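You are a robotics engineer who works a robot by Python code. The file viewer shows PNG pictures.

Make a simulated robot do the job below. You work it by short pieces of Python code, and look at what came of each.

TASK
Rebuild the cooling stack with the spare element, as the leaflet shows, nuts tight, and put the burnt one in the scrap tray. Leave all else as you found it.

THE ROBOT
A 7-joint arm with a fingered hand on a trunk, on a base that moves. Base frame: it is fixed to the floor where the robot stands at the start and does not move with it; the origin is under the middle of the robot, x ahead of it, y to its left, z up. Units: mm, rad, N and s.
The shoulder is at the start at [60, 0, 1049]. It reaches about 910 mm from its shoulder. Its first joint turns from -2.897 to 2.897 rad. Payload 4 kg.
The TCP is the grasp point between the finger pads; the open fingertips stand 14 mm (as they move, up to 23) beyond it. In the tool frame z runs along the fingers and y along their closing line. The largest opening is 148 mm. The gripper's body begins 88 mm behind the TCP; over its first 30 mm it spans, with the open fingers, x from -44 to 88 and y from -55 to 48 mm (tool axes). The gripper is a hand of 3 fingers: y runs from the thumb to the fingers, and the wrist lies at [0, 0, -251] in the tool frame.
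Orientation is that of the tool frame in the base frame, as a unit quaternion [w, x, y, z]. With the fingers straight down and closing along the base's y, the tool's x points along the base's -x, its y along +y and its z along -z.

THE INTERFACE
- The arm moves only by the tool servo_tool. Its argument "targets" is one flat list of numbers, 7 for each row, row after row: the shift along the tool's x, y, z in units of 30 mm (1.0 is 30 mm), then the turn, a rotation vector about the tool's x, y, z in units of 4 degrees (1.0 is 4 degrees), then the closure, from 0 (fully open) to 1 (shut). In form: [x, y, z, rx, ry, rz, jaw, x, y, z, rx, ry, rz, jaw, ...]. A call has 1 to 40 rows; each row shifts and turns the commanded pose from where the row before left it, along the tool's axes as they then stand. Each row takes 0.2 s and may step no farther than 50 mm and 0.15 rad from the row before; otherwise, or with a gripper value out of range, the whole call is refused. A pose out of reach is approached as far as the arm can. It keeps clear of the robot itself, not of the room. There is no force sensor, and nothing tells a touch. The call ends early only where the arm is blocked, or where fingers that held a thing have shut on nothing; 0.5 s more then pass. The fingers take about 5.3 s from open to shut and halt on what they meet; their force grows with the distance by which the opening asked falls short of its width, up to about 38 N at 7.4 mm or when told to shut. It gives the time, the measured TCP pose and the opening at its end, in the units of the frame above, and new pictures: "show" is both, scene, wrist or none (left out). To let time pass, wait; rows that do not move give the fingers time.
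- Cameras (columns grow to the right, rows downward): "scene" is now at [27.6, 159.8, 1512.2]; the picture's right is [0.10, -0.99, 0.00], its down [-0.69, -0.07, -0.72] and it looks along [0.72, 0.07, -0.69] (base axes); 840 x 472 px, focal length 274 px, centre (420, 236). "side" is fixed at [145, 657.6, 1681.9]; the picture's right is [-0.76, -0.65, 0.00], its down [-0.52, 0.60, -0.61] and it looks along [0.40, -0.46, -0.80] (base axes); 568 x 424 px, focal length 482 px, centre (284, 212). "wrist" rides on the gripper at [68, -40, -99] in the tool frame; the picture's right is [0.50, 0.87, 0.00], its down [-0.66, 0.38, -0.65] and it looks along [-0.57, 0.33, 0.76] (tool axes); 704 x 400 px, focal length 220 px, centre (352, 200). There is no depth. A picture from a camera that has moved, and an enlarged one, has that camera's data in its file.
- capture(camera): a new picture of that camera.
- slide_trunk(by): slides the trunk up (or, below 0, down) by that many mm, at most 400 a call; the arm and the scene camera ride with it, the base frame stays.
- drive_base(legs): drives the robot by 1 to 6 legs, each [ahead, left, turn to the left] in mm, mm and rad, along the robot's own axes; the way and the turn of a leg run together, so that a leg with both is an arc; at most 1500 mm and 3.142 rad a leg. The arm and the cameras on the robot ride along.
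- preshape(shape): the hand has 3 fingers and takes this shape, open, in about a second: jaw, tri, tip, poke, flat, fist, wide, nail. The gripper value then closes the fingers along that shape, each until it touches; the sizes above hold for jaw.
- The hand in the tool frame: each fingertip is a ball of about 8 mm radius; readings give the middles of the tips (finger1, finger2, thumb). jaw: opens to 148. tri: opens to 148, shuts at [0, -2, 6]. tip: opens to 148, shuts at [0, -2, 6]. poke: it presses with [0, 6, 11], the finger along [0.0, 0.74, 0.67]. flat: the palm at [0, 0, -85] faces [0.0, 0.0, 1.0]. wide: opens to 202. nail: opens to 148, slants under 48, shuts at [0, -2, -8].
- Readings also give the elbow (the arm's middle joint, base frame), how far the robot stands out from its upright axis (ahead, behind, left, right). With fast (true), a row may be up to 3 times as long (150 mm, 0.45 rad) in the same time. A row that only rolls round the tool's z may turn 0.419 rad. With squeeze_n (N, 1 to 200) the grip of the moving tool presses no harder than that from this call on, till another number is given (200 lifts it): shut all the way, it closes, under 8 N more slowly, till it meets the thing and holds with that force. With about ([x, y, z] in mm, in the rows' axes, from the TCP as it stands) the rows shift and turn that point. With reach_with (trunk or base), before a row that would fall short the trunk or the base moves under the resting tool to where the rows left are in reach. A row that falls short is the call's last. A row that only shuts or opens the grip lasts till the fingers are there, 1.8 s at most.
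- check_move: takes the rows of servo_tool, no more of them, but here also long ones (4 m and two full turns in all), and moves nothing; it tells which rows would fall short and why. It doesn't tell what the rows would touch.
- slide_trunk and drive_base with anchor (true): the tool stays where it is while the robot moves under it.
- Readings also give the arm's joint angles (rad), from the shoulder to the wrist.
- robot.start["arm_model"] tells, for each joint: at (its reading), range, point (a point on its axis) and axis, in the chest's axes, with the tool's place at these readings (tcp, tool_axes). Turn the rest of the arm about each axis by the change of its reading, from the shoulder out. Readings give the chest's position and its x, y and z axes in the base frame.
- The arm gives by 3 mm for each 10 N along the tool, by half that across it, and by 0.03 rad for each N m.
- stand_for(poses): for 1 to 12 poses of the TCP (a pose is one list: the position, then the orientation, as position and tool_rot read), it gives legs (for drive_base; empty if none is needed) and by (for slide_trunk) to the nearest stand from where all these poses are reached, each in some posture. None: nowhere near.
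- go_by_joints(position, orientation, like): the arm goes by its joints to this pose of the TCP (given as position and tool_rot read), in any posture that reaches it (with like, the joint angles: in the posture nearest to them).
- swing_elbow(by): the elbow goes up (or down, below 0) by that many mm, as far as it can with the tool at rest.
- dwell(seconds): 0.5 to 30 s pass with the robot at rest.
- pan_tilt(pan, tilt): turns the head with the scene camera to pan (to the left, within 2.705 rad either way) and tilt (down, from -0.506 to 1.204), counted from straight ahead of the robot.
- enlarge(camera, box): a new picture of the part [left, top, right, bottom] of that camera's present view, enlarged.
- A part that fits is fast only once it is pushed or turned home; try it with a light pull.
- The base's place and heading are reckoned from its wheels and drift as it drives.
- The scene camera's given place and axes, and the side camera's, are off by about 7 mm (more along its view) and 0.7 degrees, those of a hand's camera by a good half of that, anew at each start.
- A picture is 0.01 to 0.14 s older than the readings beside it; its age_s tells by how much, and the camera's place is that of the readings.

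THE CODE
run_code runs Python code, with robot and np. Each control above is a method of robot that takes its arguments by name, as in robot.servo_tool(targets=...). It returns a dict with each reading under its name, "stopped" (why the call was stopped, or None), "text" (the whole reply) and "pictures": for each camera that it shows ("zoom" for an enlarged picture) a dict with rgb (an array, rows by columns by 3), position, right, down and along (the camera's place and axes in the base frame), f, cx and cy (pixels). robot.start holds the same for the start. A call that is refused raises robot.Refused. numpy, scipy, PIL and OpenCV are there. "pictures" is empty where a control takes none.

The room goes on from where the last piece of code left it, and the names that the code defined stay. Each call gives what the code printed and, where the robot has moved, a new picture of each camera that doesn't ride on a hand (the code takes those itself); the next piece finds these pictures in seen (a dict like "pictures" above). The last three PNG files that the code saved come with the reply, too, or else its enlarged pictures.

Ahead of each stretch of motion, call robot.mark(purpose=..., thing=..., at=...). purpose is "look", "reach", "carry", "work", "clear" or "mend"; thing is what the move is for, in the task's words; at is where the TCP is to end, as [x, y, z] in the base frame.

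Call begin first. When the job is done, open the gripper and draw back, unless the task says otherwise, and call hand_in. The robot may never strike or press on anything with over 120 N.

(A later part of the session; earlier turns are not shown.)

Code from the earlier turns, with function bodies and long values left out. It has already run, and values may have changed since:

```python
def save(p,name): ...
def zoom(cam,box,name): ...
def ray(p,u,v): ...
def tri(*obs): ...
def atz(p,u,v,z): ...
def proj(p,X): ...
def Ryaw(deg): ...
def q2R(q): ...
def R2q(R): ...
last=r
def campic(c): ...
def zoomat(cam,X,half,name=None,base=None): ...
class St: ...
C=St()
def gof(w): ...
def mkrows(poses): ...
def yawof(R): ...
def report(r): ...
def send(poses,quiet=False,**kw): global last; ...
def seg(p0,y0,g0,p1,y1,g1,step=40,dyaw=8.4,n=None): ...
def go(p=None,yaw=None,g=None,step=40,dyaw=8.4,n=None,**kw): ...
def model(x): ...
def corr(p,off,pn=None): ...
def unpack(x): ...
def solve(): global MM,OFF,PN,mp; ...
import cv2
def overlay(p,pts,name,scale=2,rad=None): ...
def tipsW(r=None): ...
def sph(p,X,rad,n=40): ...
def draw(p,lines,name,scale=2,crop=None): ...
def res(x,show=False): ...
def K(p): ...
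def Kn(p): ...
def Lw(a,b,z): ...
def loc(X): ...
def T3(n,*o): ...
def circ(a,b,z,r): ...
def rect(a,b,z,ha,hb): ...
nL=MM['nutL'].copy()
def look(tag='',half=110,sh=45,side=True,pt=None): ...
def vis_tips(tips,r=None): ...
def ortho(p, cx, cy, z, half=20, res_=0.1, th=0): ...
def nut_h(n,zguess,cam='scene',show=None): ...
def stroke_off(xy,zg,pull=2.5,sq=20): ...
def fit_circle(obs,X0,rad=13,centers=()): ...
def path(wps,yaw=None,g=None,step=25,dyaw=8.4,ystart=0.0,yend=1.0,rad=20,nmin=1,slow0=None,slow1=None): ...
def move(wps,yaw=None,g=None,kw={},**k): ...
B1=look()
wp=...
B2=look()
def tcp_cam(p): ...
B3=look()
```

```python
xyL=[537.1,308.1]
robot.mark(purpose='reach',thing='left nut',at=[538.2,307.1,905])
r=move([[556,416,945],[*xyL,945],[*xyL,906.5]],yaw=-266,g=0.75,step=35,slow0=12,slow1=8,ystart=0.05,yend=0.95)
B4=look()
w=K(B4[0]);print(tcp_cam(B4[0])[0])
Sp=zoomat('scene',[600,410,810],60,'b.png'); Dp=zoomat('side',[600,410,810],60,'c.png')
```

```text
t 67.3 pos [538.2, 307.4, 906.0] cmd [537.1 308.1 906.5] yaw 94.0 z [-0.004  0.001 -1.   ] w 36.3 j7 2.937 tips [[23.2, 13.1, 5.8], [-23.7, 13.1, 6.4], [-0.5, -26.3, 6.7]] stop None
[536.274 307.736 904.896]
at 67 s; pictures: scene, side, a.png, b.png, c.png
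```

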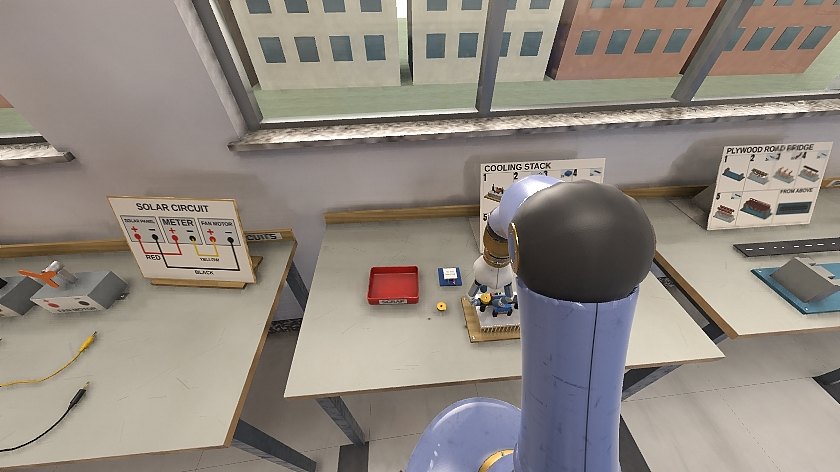

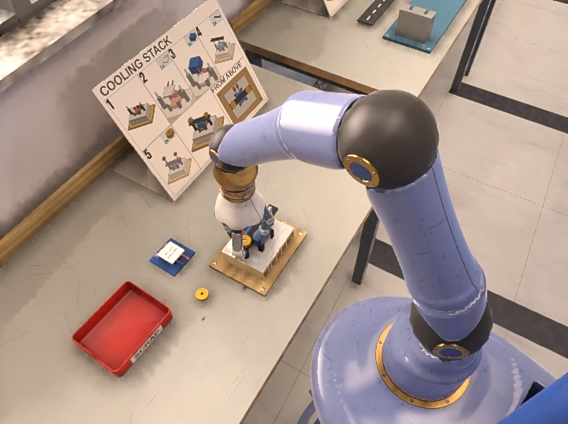

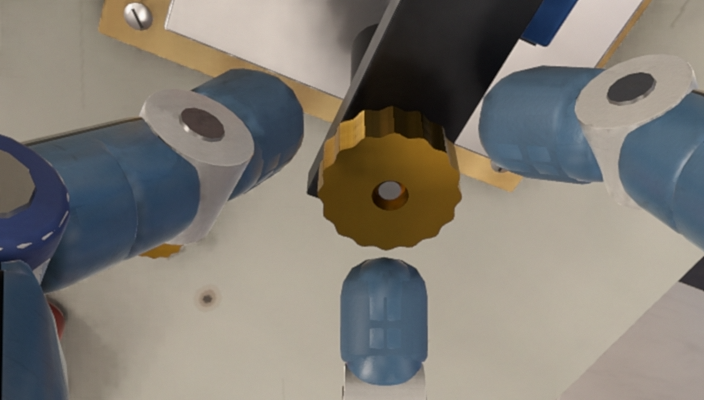

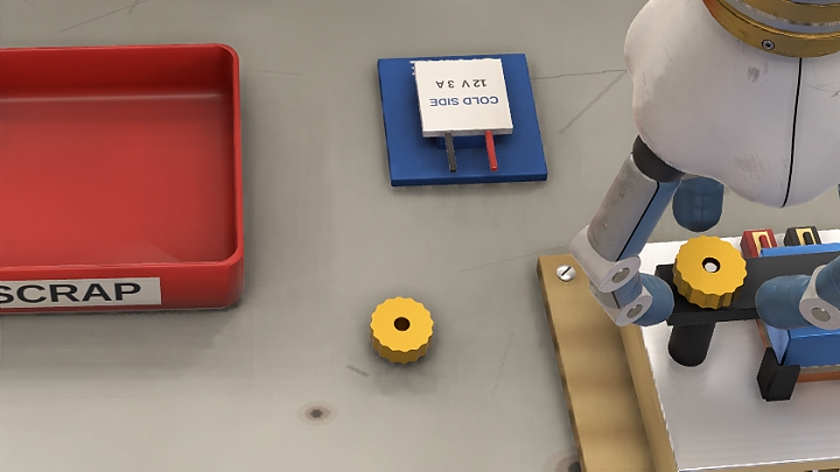

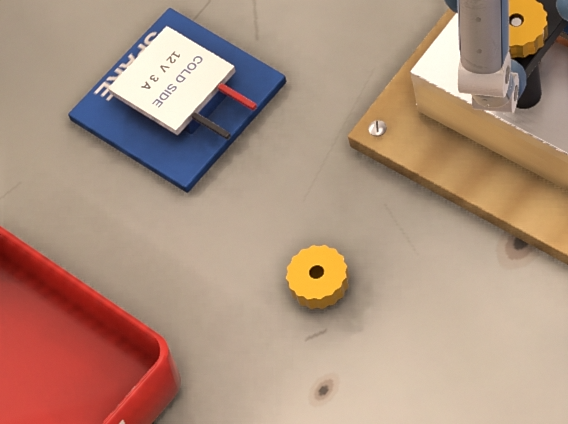

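```python
print(tri((K(Sp),402,324),(K(Dp),316.5,272),(K(B3[0]),382,187.5)))
robot.mark(purpose='work',thing='left nut',at=[538.2,307.1,911])
YA,YB=-262,88
h=nut_h(nL,904)[0]; histL=[h]
p=C.p.copy();p2=p+[0,0,0.8]
r=send([(p,C.R,1.0),(p2,Ryaw(-260),1.0)]+seg(p2,-260,1,p2,-232,1,dyaw=14)+seg(p2,-232,1,p2,YB,1,dyaw=23.9),squeeze_n=20);C.yaw=YB
m=nut_h(nL,905,show='c.png');print(h,m,nut_h(nL,905,'side'))
B5=look(side=False)
```

```text
(array([557.149, 417.774, 818.685]), [0.6, 1.0, 0.5])
t 72.3 pos [537.9, 308.2, 906.4] cmd [537.1 308.1 907.3] yaw 88.1 z [-0.001 -0.004 -1.   ] w 21.9 j7 -2.721 tips [[18.0, 9.1, 6.2], [-12.7, 7.7, 4.8], [-0.6, -17.9, 4.7]] stop None
904.39 (np.float64(905.25), -0.03, 6.8) (np.float64(905.77), 0.23, 6.6)
at 72 s; pictures: scene, side, c.png, a.png, b.png
```

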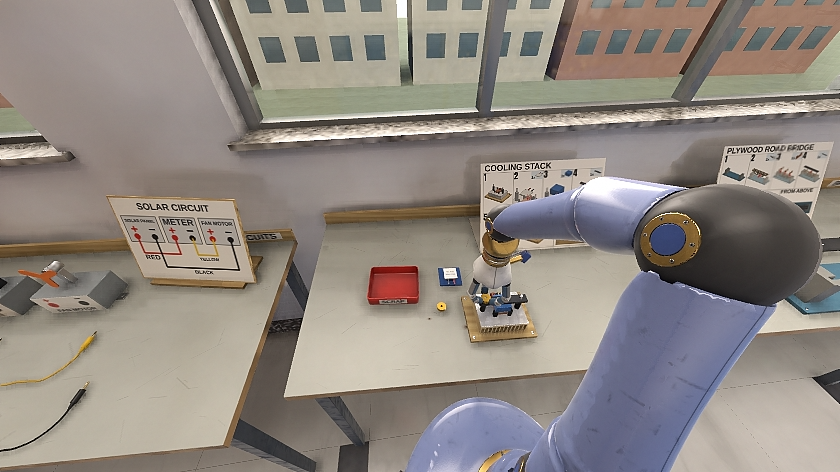

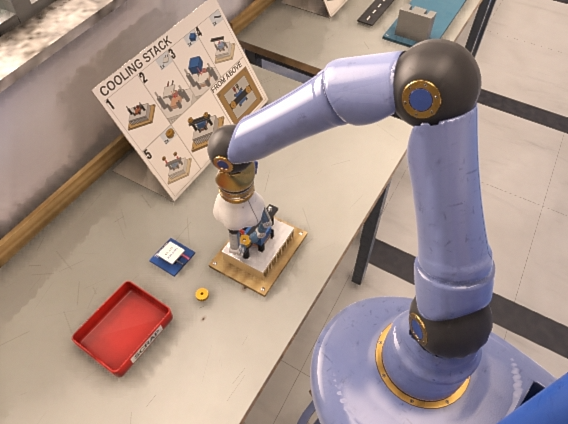

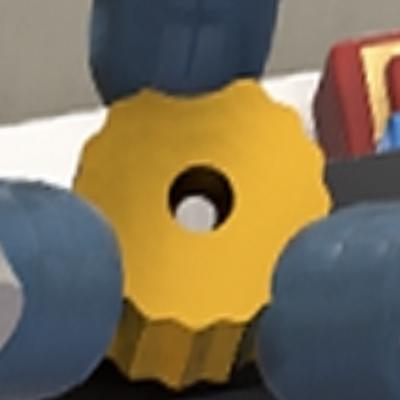

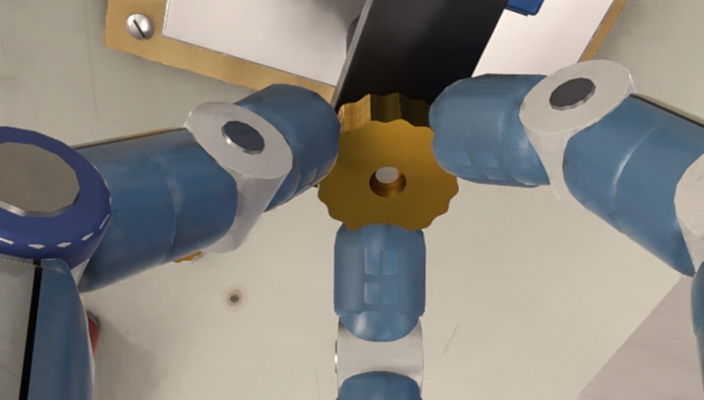

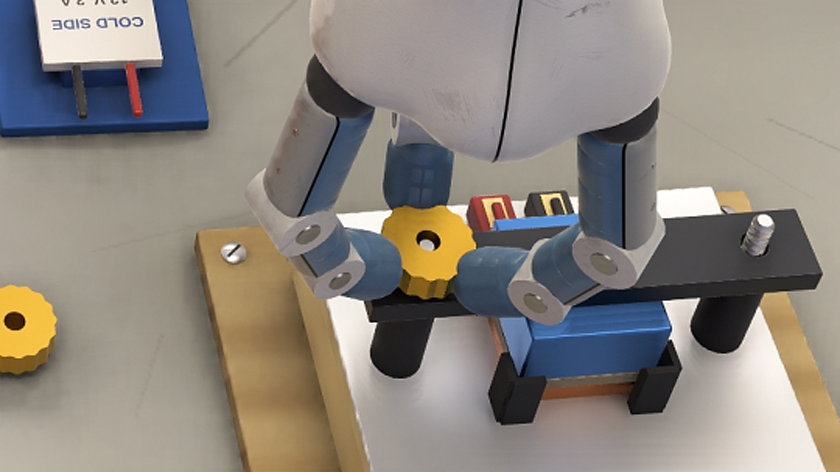

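```python
h=m[0]; histL.append(h); xyL=[537.0,307.7]
for i in range(5):
    r=stroke_off(xyL,906.5+(h-905.25)*0.85,sq=14)
    m=nut_h(nL,h+1); print(m)
    if r['stopped'] or m is None: break
    d=m[0]-h; h=m[0]; histL.append(h)
    if not 0.6<d<1.45: break
B6=look()
```

```text
t 81.6 pos [538.4, 308.4, 906.3] cmd [537.  307.7 909. ] yaw 88.4 z [ 0.004 -0.004 -1.   ] w 21.7 j7 -2.74 tips [[16.6, 8.1, 6.8], [-13.9, 7.9, 4.7], [-0.6, -17.9, 4.7]] stop None
(np.float64(906.41), -0.09, 6.7)
t 90.9 pos [538.2, 307.0, 907.1] cmd [537.  307.7 910. ] yaw 87.7 z [-0.003 -0.003 -1.   ] w 18.3 j7 -2.758 tips [[15.1, 7.8, 6.5], [-15.2, 9.0, 5.0], [-0.8, -17.7, 6.1]] stop None
(np.float64(907.14), -0.18, 6.7)
t 100.2 pos [539.0, 307.0, 908.8] cmd [537.  307.7 910.6] yaw 88.2 z [ 0.004 -0.004 -1.   ] w 17.7 j7 -2.782 tips [[14.9, 8.6, 6.7], [-15.2, 9.0, 5.0], [-0.3, -16.7, 6.3]] stop None
(np.float64(908.01), -0.06, 6.7)
t 109.4 pos [538.1, 307.4, 909.9] cmd [537.  307.7 911.3] yaw 87.9 z [-0.    -0.003 -1.   ] w 20.2 j7 -2.791 tips [[15.4, 8.8, 6.3], [-14.8, 7.6, 5.7], [-0.4, -17.8, 5.8]] stop None
(np.float64(910.13), -0.02, 6.8)
at 109 s; pictures: scene, side, a.png, b.png, c.png
```

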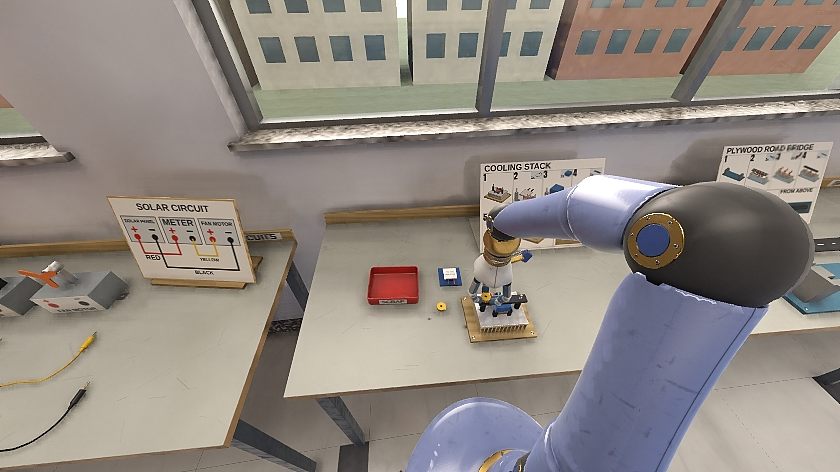

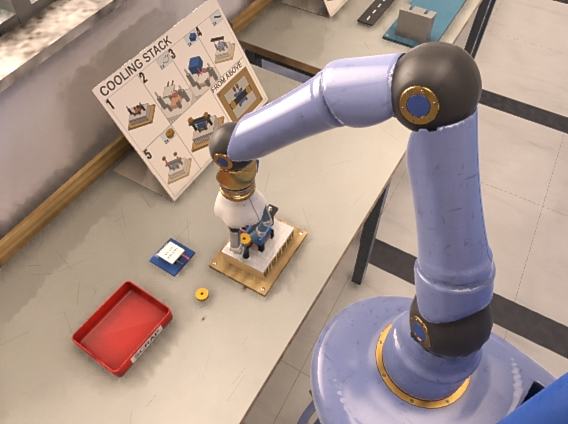

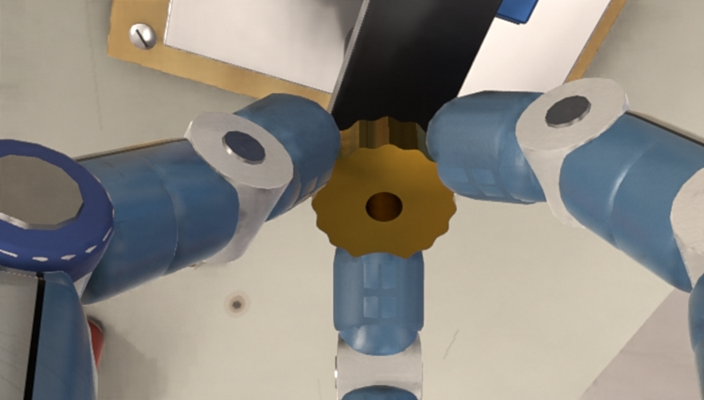

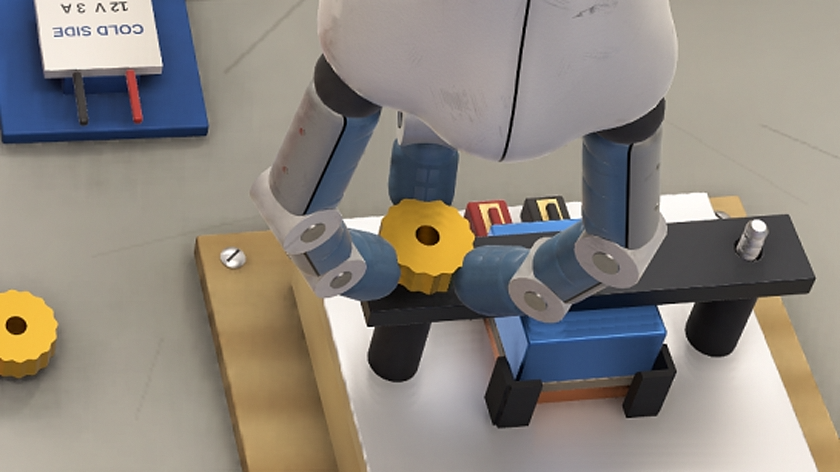

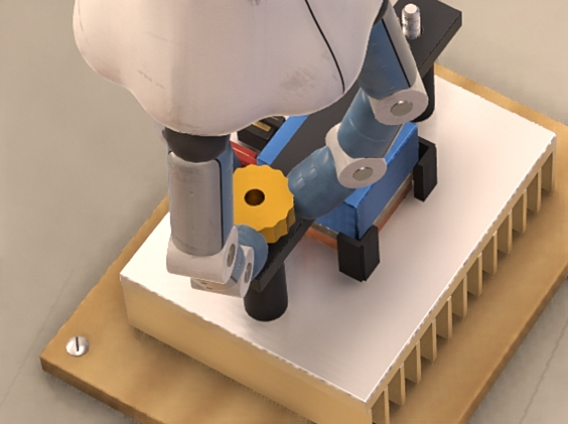

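```python
robot.mark(purpose='carry',thing='left nut',at=[486,412,816])
r=move([[*xyL,950],[486,412,950],[486,412,816.5]],yaw=-10,step=35,slow0=7,slow1=5,ystart=0.1,yend=0.85,kw=dict(squeeze_n=7))
B7=look()
print(tcp_cam(B7[0])[0],[(b[0]['cx'],b[0]['cy']) for b in (B6,B7)])
```

```text
t 112.9 pos [488.0, 411.2, 815.9] cmd [486.  412.  816.5] yaw -10.2 z [-0.    -0.004 -1.   ] w 20.2 j7 -0.775 tips [[15.4, 8.8, 6.3], [-15.1, 9.3, 6.6], [-0.4, -17.8, 5.8]] stop None
[487.545 411.719 815.583] [(352.0, 256.0), (355.2, 252.8)]
at 113 s; pictures: scene, side, a.png, b.png, c.png
```

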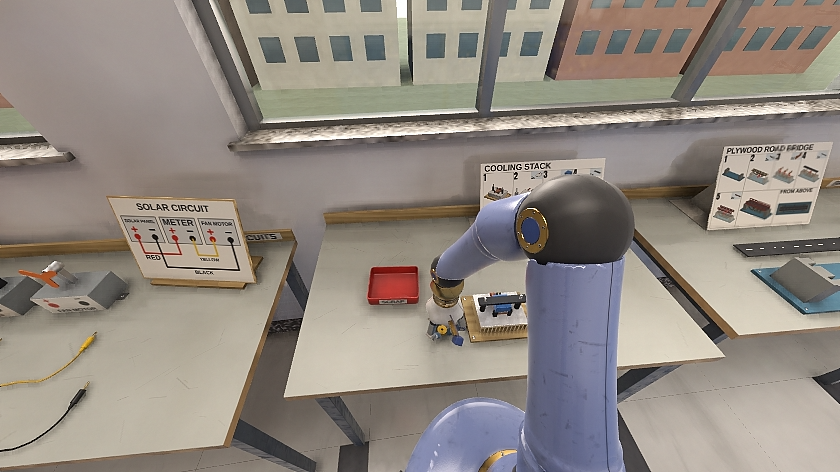

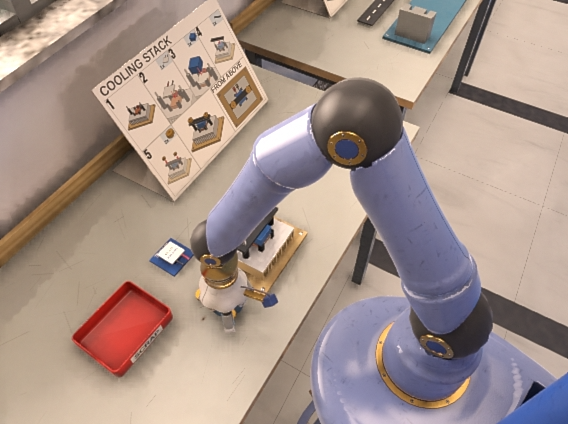

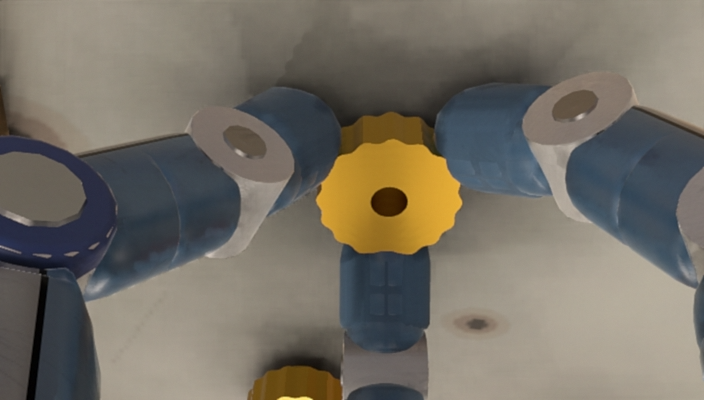

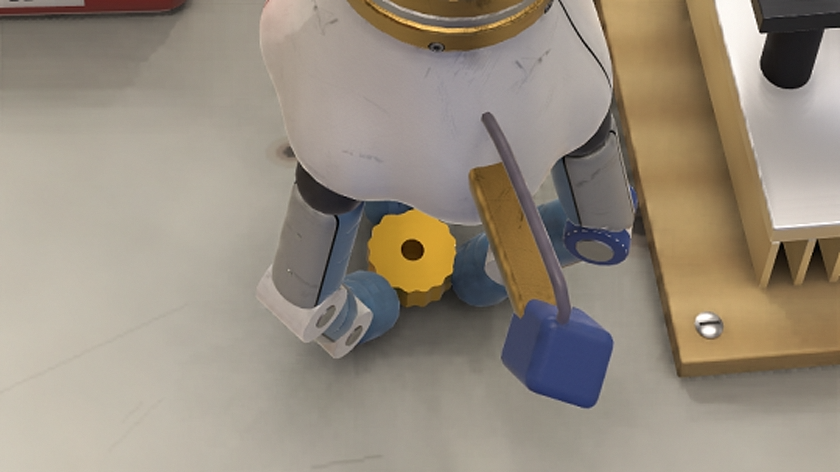

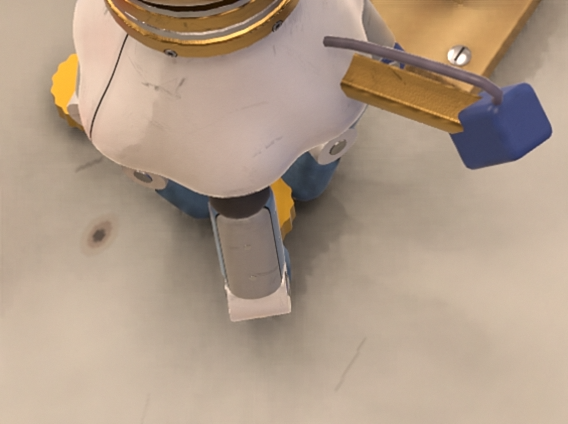

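```python
def wfix(name=None,box=(242,130,462,255)):
    p=robot.enlarge(camera='wrist',box=list(box))['pictures']['zoom'];p['cam']='wrist';p['tp']=np.array(last['position']);p['tR']=q2R(last['tool_rot']);p['cmd']=(C.p.copy(),C.R.copy())
    if name: save(p,name)
    return p
def shift(a,b,u,v,h=22):
    A=cv2.cvtColor(a['rgb'],cv2.COLOR_RGB2GRAY).astype(np.float32);B=cv2.cvtColor(b['rgb'],cv2.COLOR_RGB2GRAY).astype(np.float32)
    u,v=int(u),int(v);s=16
    m=cv2.matchTemplate(B[v-h-s:v+h+s,u-h-s:u+h+s],A[v-h:v+h,u-h:u+h],cv2.TM_CCOEFF_NORMED)
    y,x=np.unravel_index(m.argmax(),m.shape);y=min(max(y,1),2*s-1);x=min(max(x,1),2*s-1)
    f=lambda l,c,r:(l-r)/(2*(l-2*c+r))
    return np.round([x-s+f(*m[y,x-1:x+2]),y-s+f(*m[y-1:y+2,x]),m.max()],2)
F0=wfix('a.png')
r=go([486,412,814.0],n=2)
F1=wfix('b.png'); S_=zoomat('scene',B7[1]['tp']-[0,0,8],45,'c.png')
dx,dy=F0['cx']-B7[0]['cx'],F0['cy']-B7[0]['cy']
for n,(u,v) in dict(th=(243,141),f1=(574,105),f2=(385,345),nut=(389,202),knot=(478,324)).items(): print(n,shift(F0,F1,u+dx,v+dy))
print(shift(B7[1],S_,437,47,15),shift(B7[1],S_,708,325,15),tcp_cam(F1)[0])
```

```text
t 113.6 pos [488.3, 411.9, 814.0] cmd [486. 412. 814.] yaw -10.2 z [ 0.002 -0.004 -1.   ] w 21.2 j7 -0.775 tips [[15.4, 8.8, 6.3], [-15.1, 9.3, 6.6], [-0.4, -17.8, 5.8]] stop None
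th [-0.03  0.93  0.99]
f1 [1.5  1.   0.98]
f2 [-0.81  1.25  0.98]
nut [-0.23  3.01  1.  ]
knot [-0.06  2.71  1.  ]
[8.15 2.25 0.97] [ 8.75 -0.35  0.98] [486.904 412.251 815.138]
at 114 s; pictures: scene, side, a.png, b.png, c.png
```

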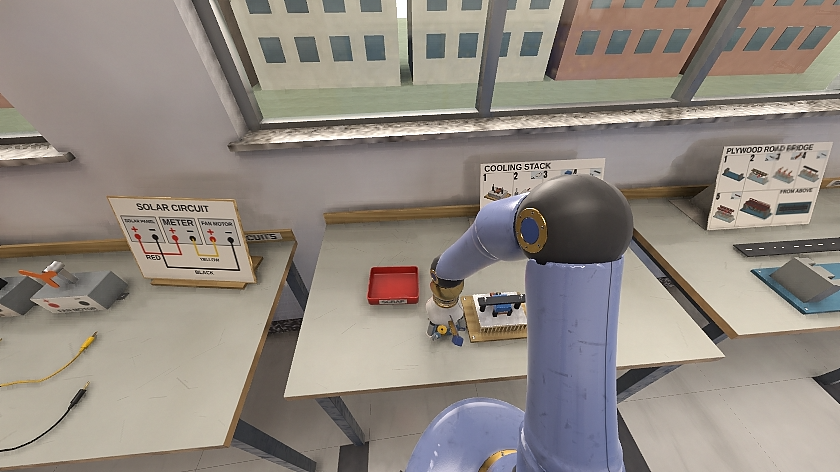

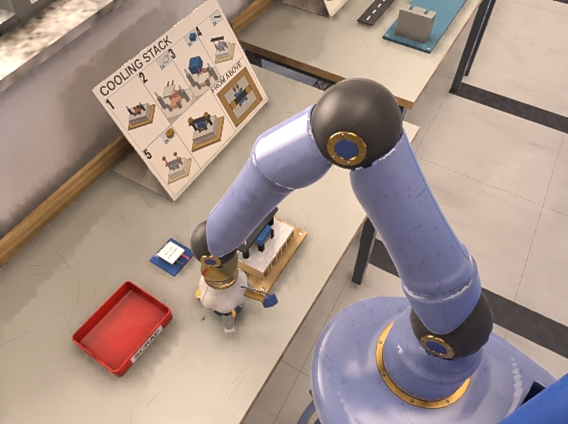

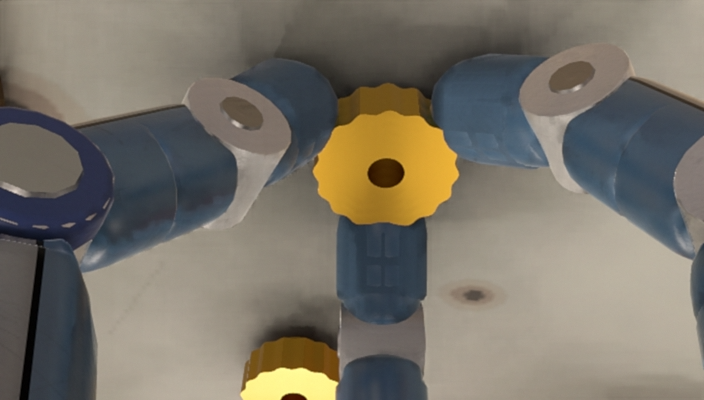

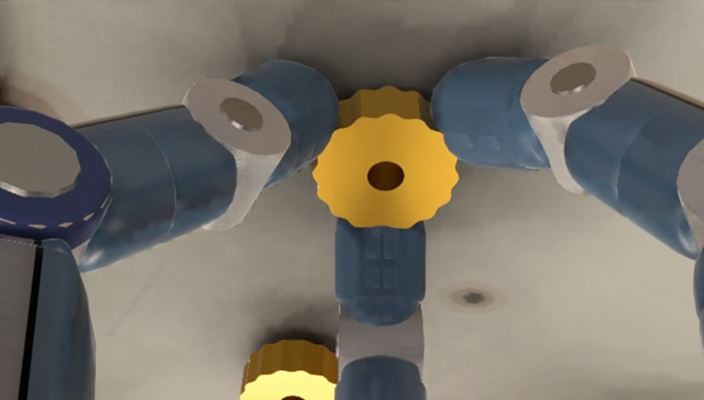

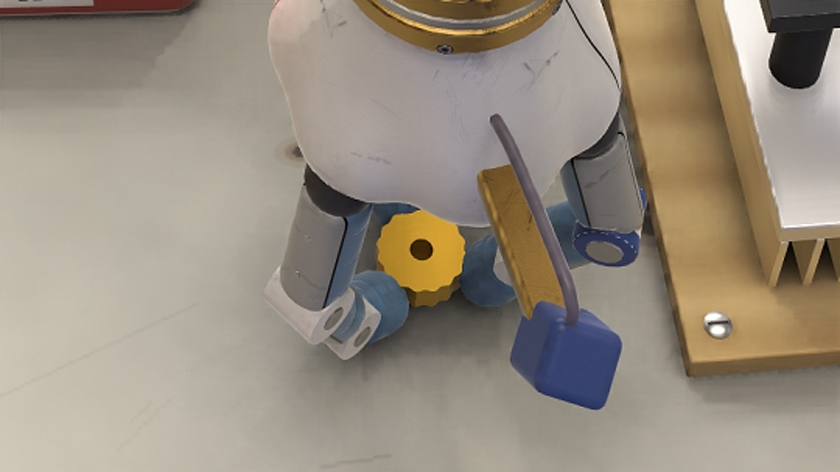

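```python
robot.mark(purpose='clear',thing='left nut',at=[486,412,818])
r=send([([486,412,816.3],C.R,0.9),([486,412,816.3],C.R,0.75)])
F2=wfix('a.png')
for n,(u,v) in dict(nut=(389,202),knot=(478,324)).items(): print(n,shift(F0,F2,u+dx,v+dy))
print(tcp_cam(F2)[0])
Sb=zoomat('scene',[546,260,880],50,'b.png'); Db=zoomat('side',[546,260,880],50,'c.png')
```

```text
t 115.0 pos [488.3, 412.0, 814.2] cmd [486.  412.  816.3] yaw -10.2 z [-0.    -0.004 -1.   ] w 37.8 j7 -0.775 tips [[24.2, 14.0, 6.1], [-23.0, 13.0, 5.9], [0.6, -26.7, 6.0]] stop None
nut [-0.68  2.18  0.99]
knot [-0.39  1.87  1.  ]
[486.973 412.385 815.324]
at 115 s; pictures: scene, side, a.png, b.png, c.png
```

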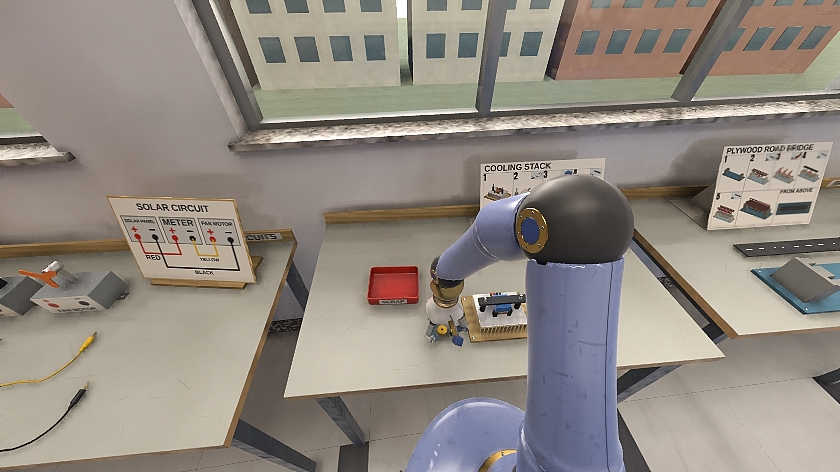

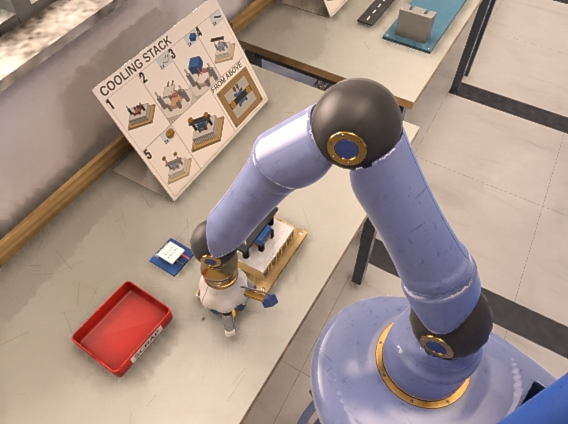

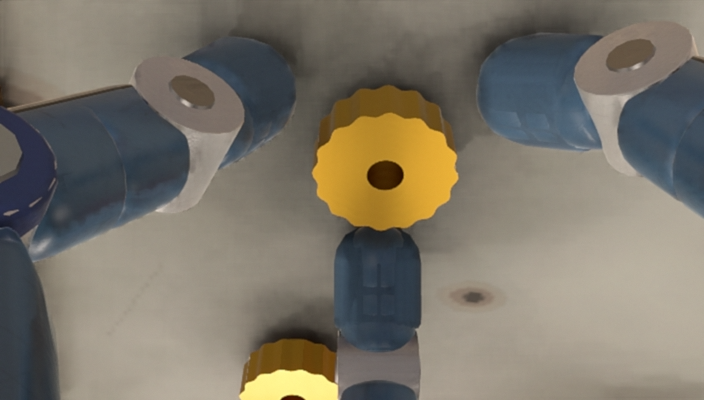

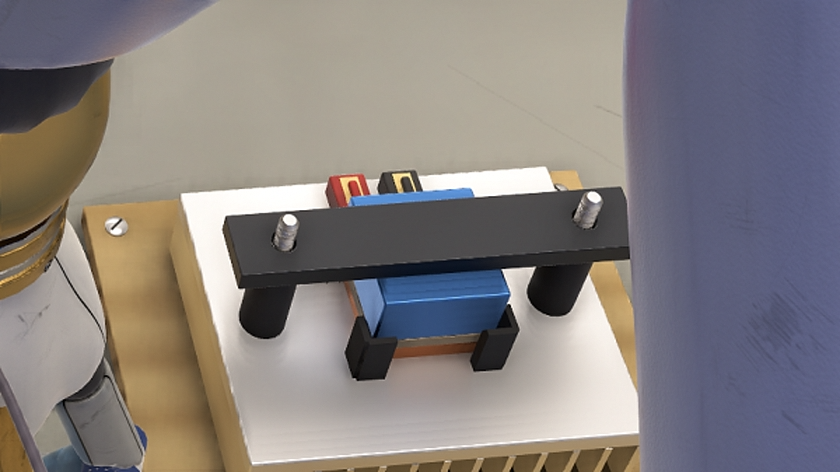

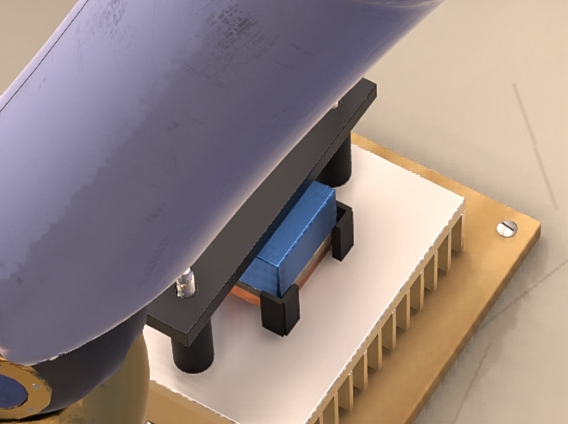

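```python
TH=np.degrees(mp['th']); DC=np.array([-1.2,0.9,0])   # command minus place, as found at the nuts
def Lc(a,b,z): return Lw(a,b,z)+DC
pb=Lc(6,0,895)
robot.mark(purpose='reach',thing='clamp bar',at=pb.tolist())
r=move([[486,412,945],Lc(6,0,945),pb],yaw=TH-90,g=0.66,step=35,slow0=12,slow1=7,ystart=0.15,yend=0.8)
F3=wfix('a.png',(212,110,492,269)); Sb2=zoomat('scene',[546,260,890],50,'b.png'); Db2=zoomat('side',[546,260,890],50,'c.png');print(tcp_cam(F3)[0])
```

```text
t 117.9 pos [552.1, 261.5, 893.9] cmd [551.3 261.6 895. ] yaw -80.2 z [-0.001 -0.002 -1.   ] w 49.3 j7 -0.195 tips [[27.8, 15.9, 6.1], [-28.5, 17.5, 4.9], [-0.1, -33.4, 5.0]] stop None
[551.604 261.787 894.411]
at 118 s; pictures: scene, side, a.png, b.png, c.png
```

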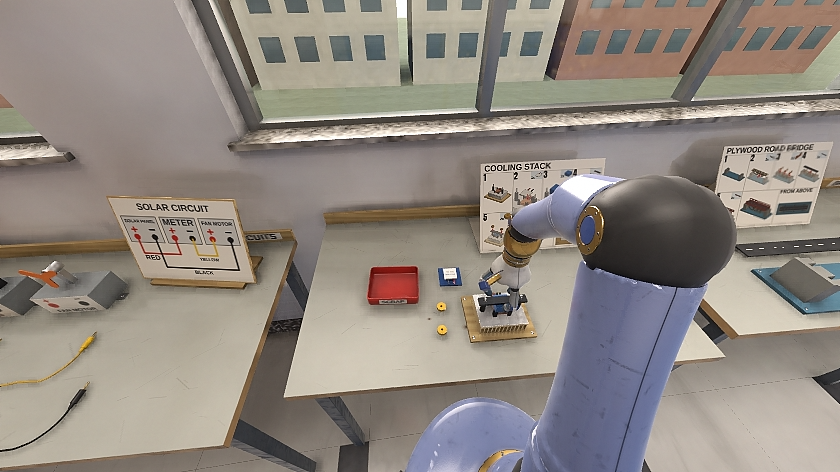

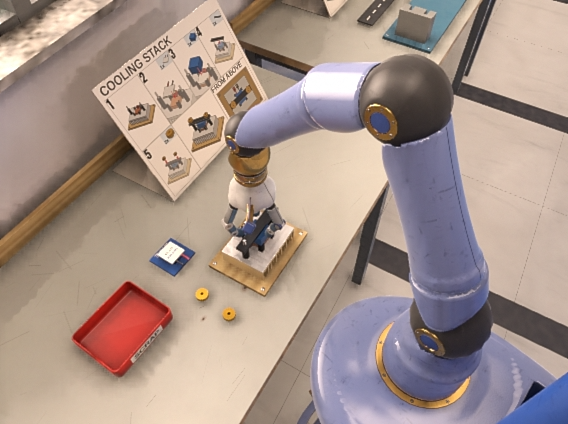

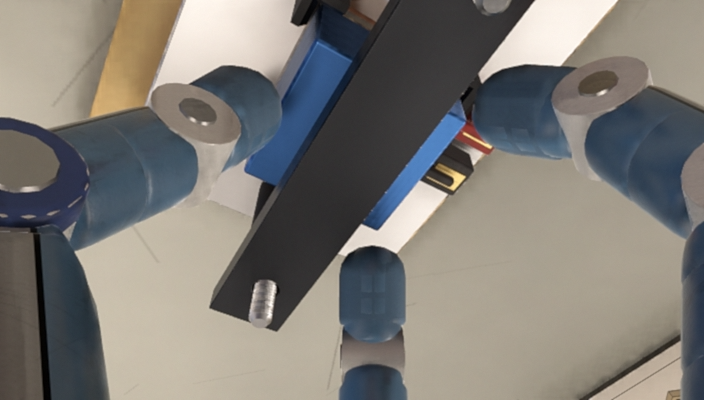

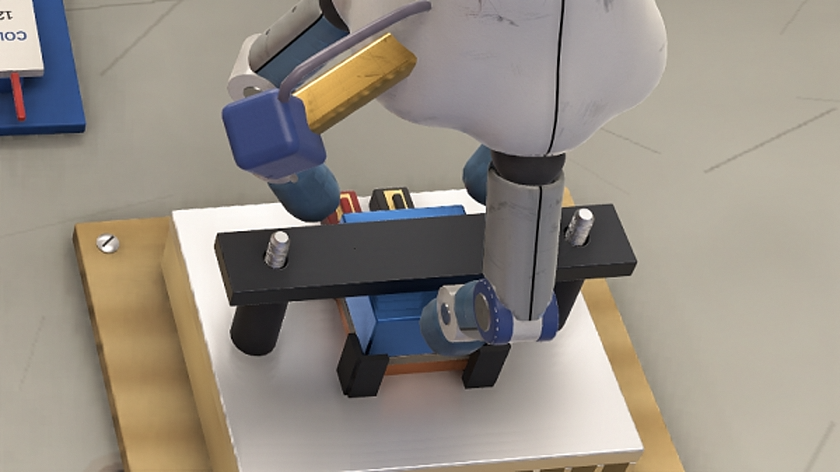

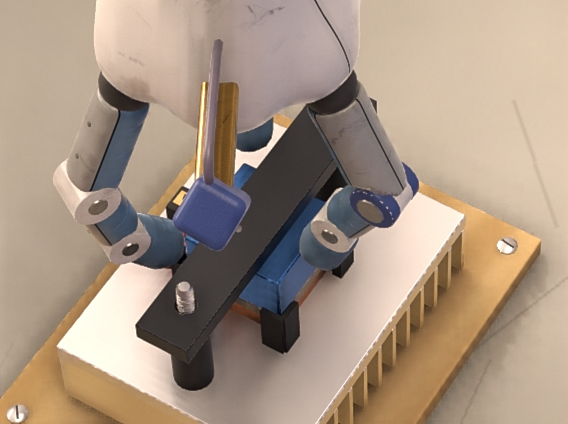

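```python
r=send([(C.p,C.R,1.0)],squeeze_n=8)
def look3(pt=None,box=(212,110,492,269),sh=50):
    X=np.array(last['position'])-[0,0,6] if pt is None else pt
    o=(wfix('a.png',box),zoomat('scene',X,sh,'b.png'),zoomat('side',X,max(sh,47),'c.png'));print('tcp_cam',tcp_cam(o[0])[0]);return o
G1=look3()
```

```text
t 119.1 pos [551.9, 261.4, 894.0] cmd [551.3 261.6 895. ] yaw -80.2 z [-0.001 -0.002 -1.   ] w 32.5 j7 -0.197 tips [[22.6, 13.1, 6.3], [-21.0, 12.7, 5.5], [-0.2, -24.2, 6.2]] stop None
tcp_cam [551.313 261.785 894.467]
at 119 s; pictures: scene, side, a.png, b.png, c.png
```

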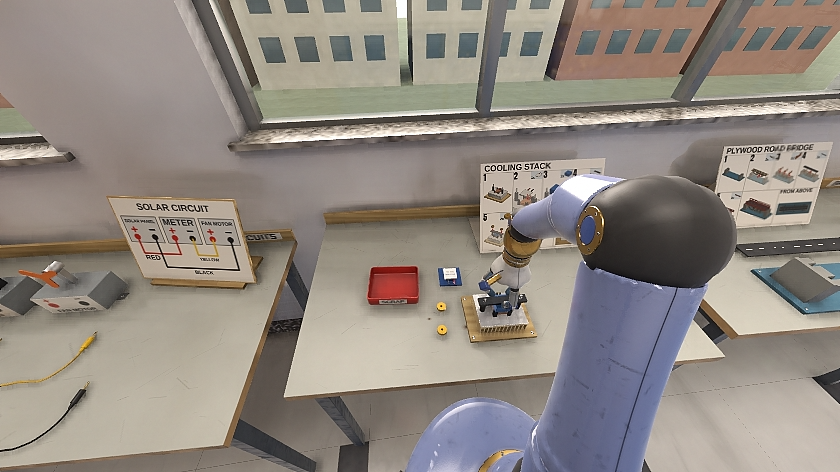

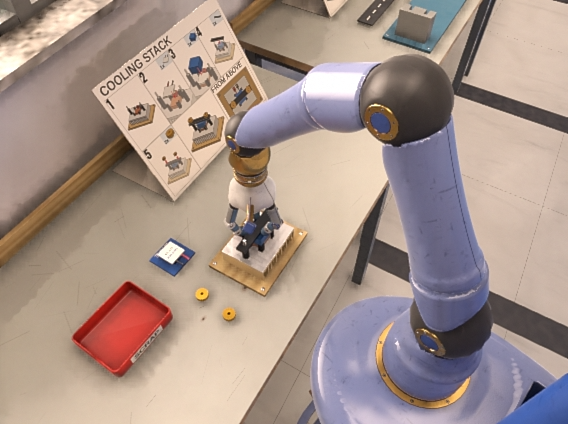

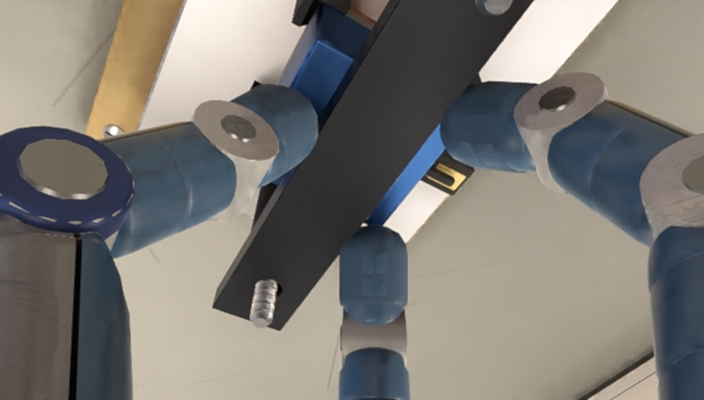

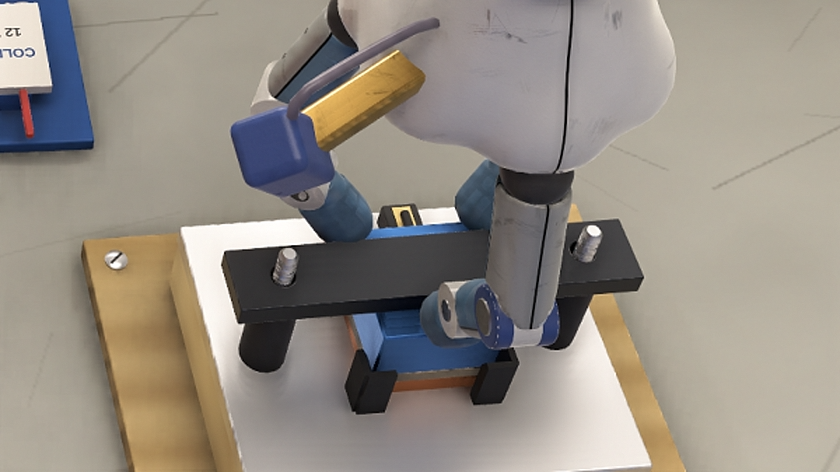

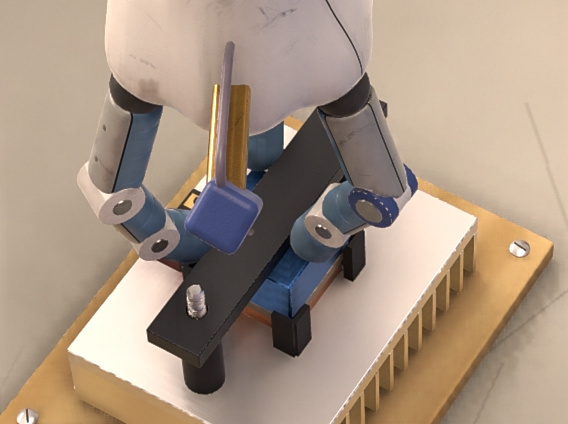

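```python
parkBar=Lc(-29,-178,815.6)
robot.mark(purpose='carry',thing='clamp bar',at=parkBar.tolist())
r=go(Lc(6,0,922),n=4,squeeze_n=10)
G2=look3()
```

```text
t 120.3 pos [551.8, 262.8, 920.9] cmd [551.3 261.6 922. ] yaw -80.2 z [ 0.002 -0.001 -1.   ] w 31.7 j7 -0.199 tips [[22.6, 13.1, 6.3], [-21.7, 13.3, 7.2], [-0.2, -24.2, 6.2]] stop None
tcp_cam [552.221 260.485 921.338]
at 120 s; pictures: scene, side, a.png, b.png, c.png
```

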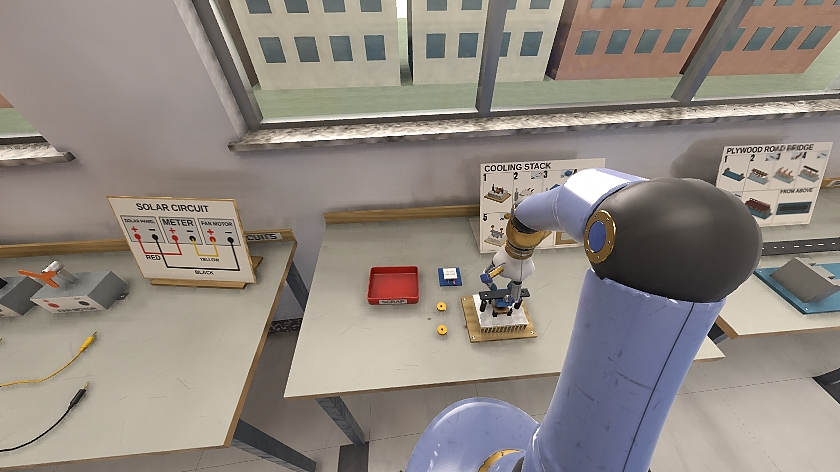

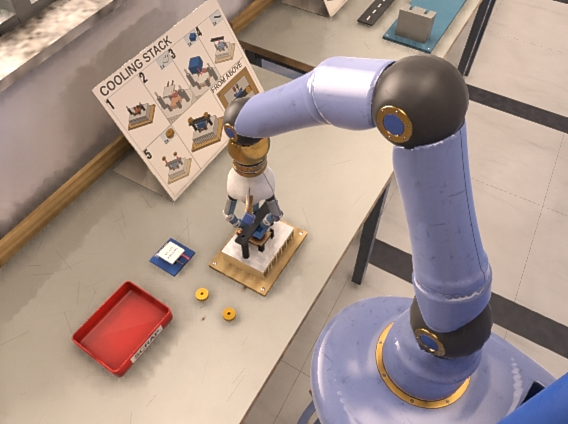

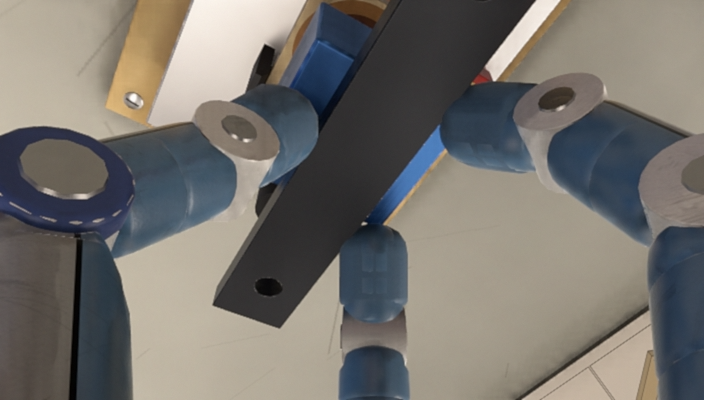

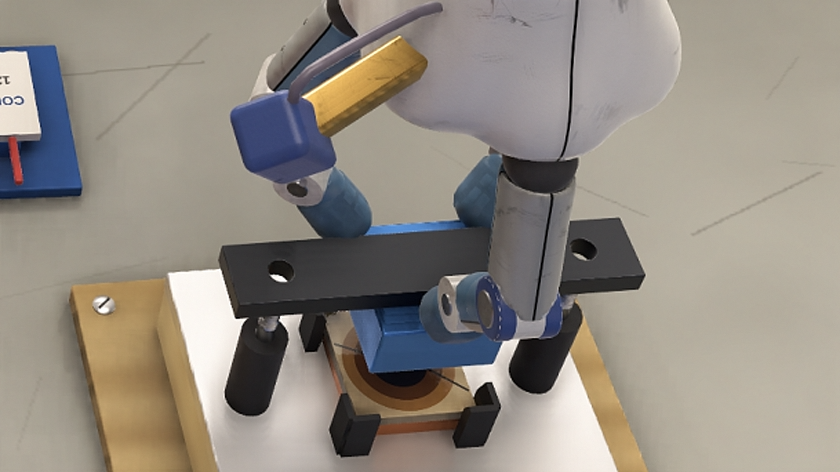

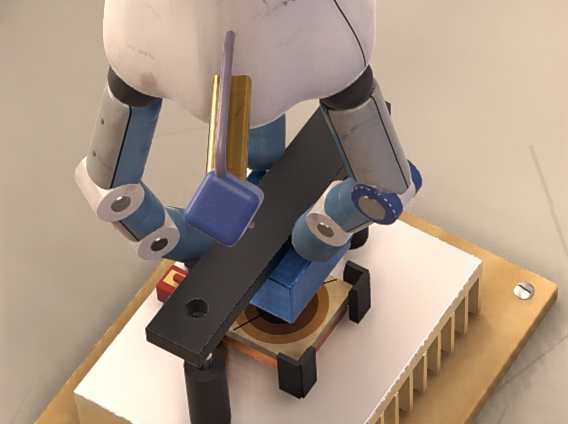

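```python
Se=zoomat('scene',Lw(0,0,860),30,None); De=zoomat('side',Lw(0,0,860),47,None)
robot.mark(purpose='mend',thing='clamp bar',at=Lc(6,0,897.5).tolist())
r=move([Lc(6,0,894.7)],step=9,slow1=4)
G3=look3()
print(shift(G1[0],G3[0],325,45,20),shift(G1[0],G3[0],240,300,20))
```

```text
t 121.5 pos [551.0, 261.2, 894.9] cmd [551.3 261.6 894.7] yaw -80.2 z [ 0.002 -0.001 -1.   ] w 31.7 j7 -0.195 tips [[22.6, 13.1, 6.3], [-21.7, 13.3, 7.2], [-0.2, -24.2, 6.2]] stop None
tcp_cam [551.302 260.86  895.729]
[ 0.27 -0.09  0.98] [-1.03 -1.66  0.98]
at 121 s; pictures: scene, side, a.png, b.png, c.png
```

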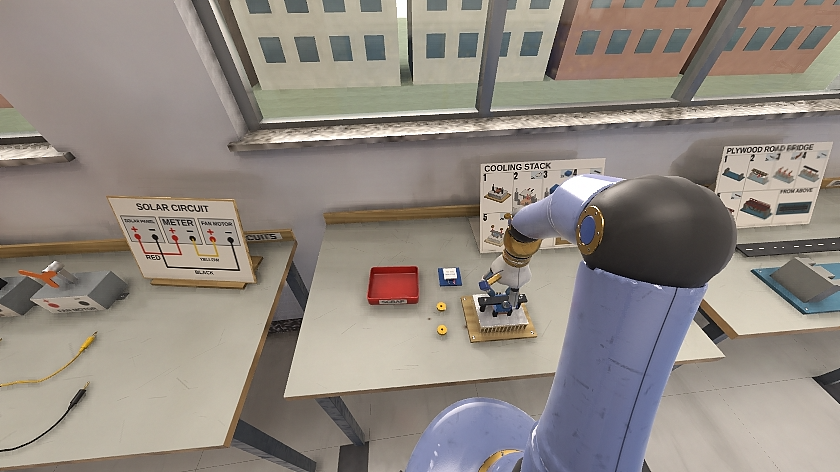

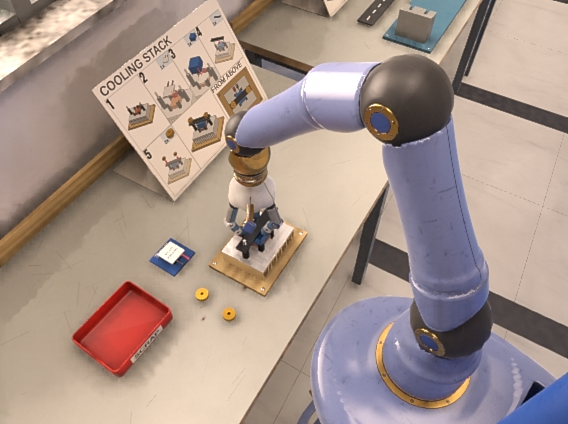

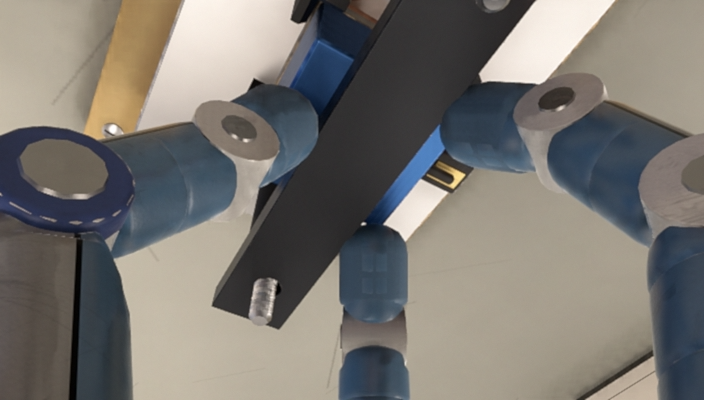

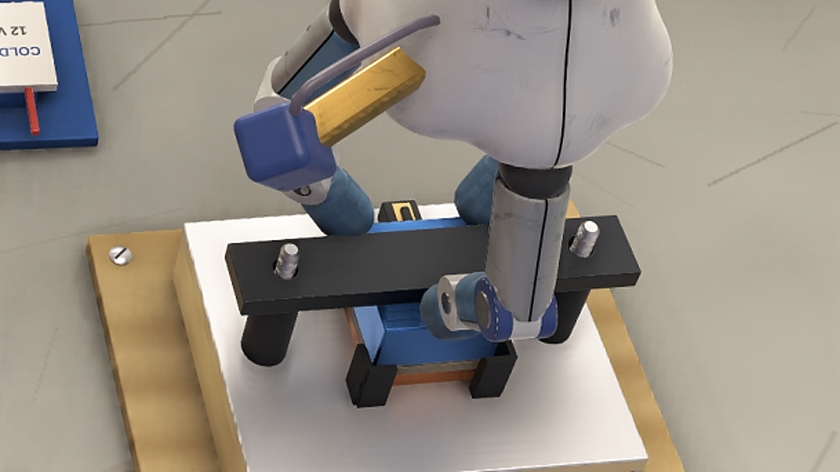

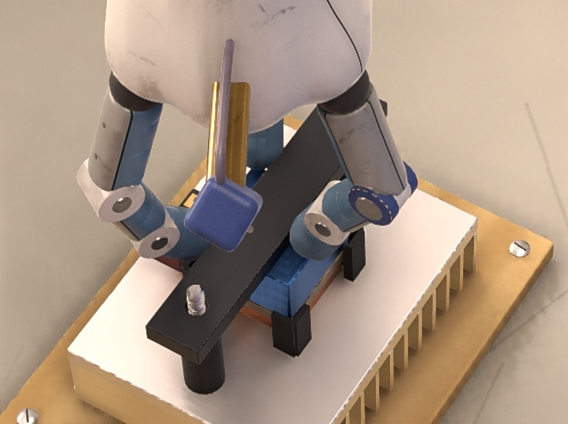

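```python
p=Lc(6,0,897.7)
r=send([(C.p,C.R,0.70),(p,C.R,0.70),(p,C.R,1.0)],squeeze_n=8)
G4=look3()
print(shift(G1[0],G4[0],325,45,20),shift(G1[0],G4[0],240,300,20),shift(G1[0],G4[0],110,125,14))
```

```text
t 124.9 pos [555.6, 261.5, 896.8] cmd [551.3 261.6 897.7] yaw -80.3 z [ 0.    -0.003 -1.   ] w 16.3 j7 -0.199 tips [[5.9, 7.3, 7.4], [-7.0, 6.9, 6.5], [0.4, -24.8, 5.8]] stop None
tcp_cam [553.306 261.409 897.241]
[ -7.38 -10.2    0.97] [ -5.78 -10.37   0.96] [-3.36 -5.97  0.72]
at 125 s; pictures: scene, side, a.png, b.png, c.png
```

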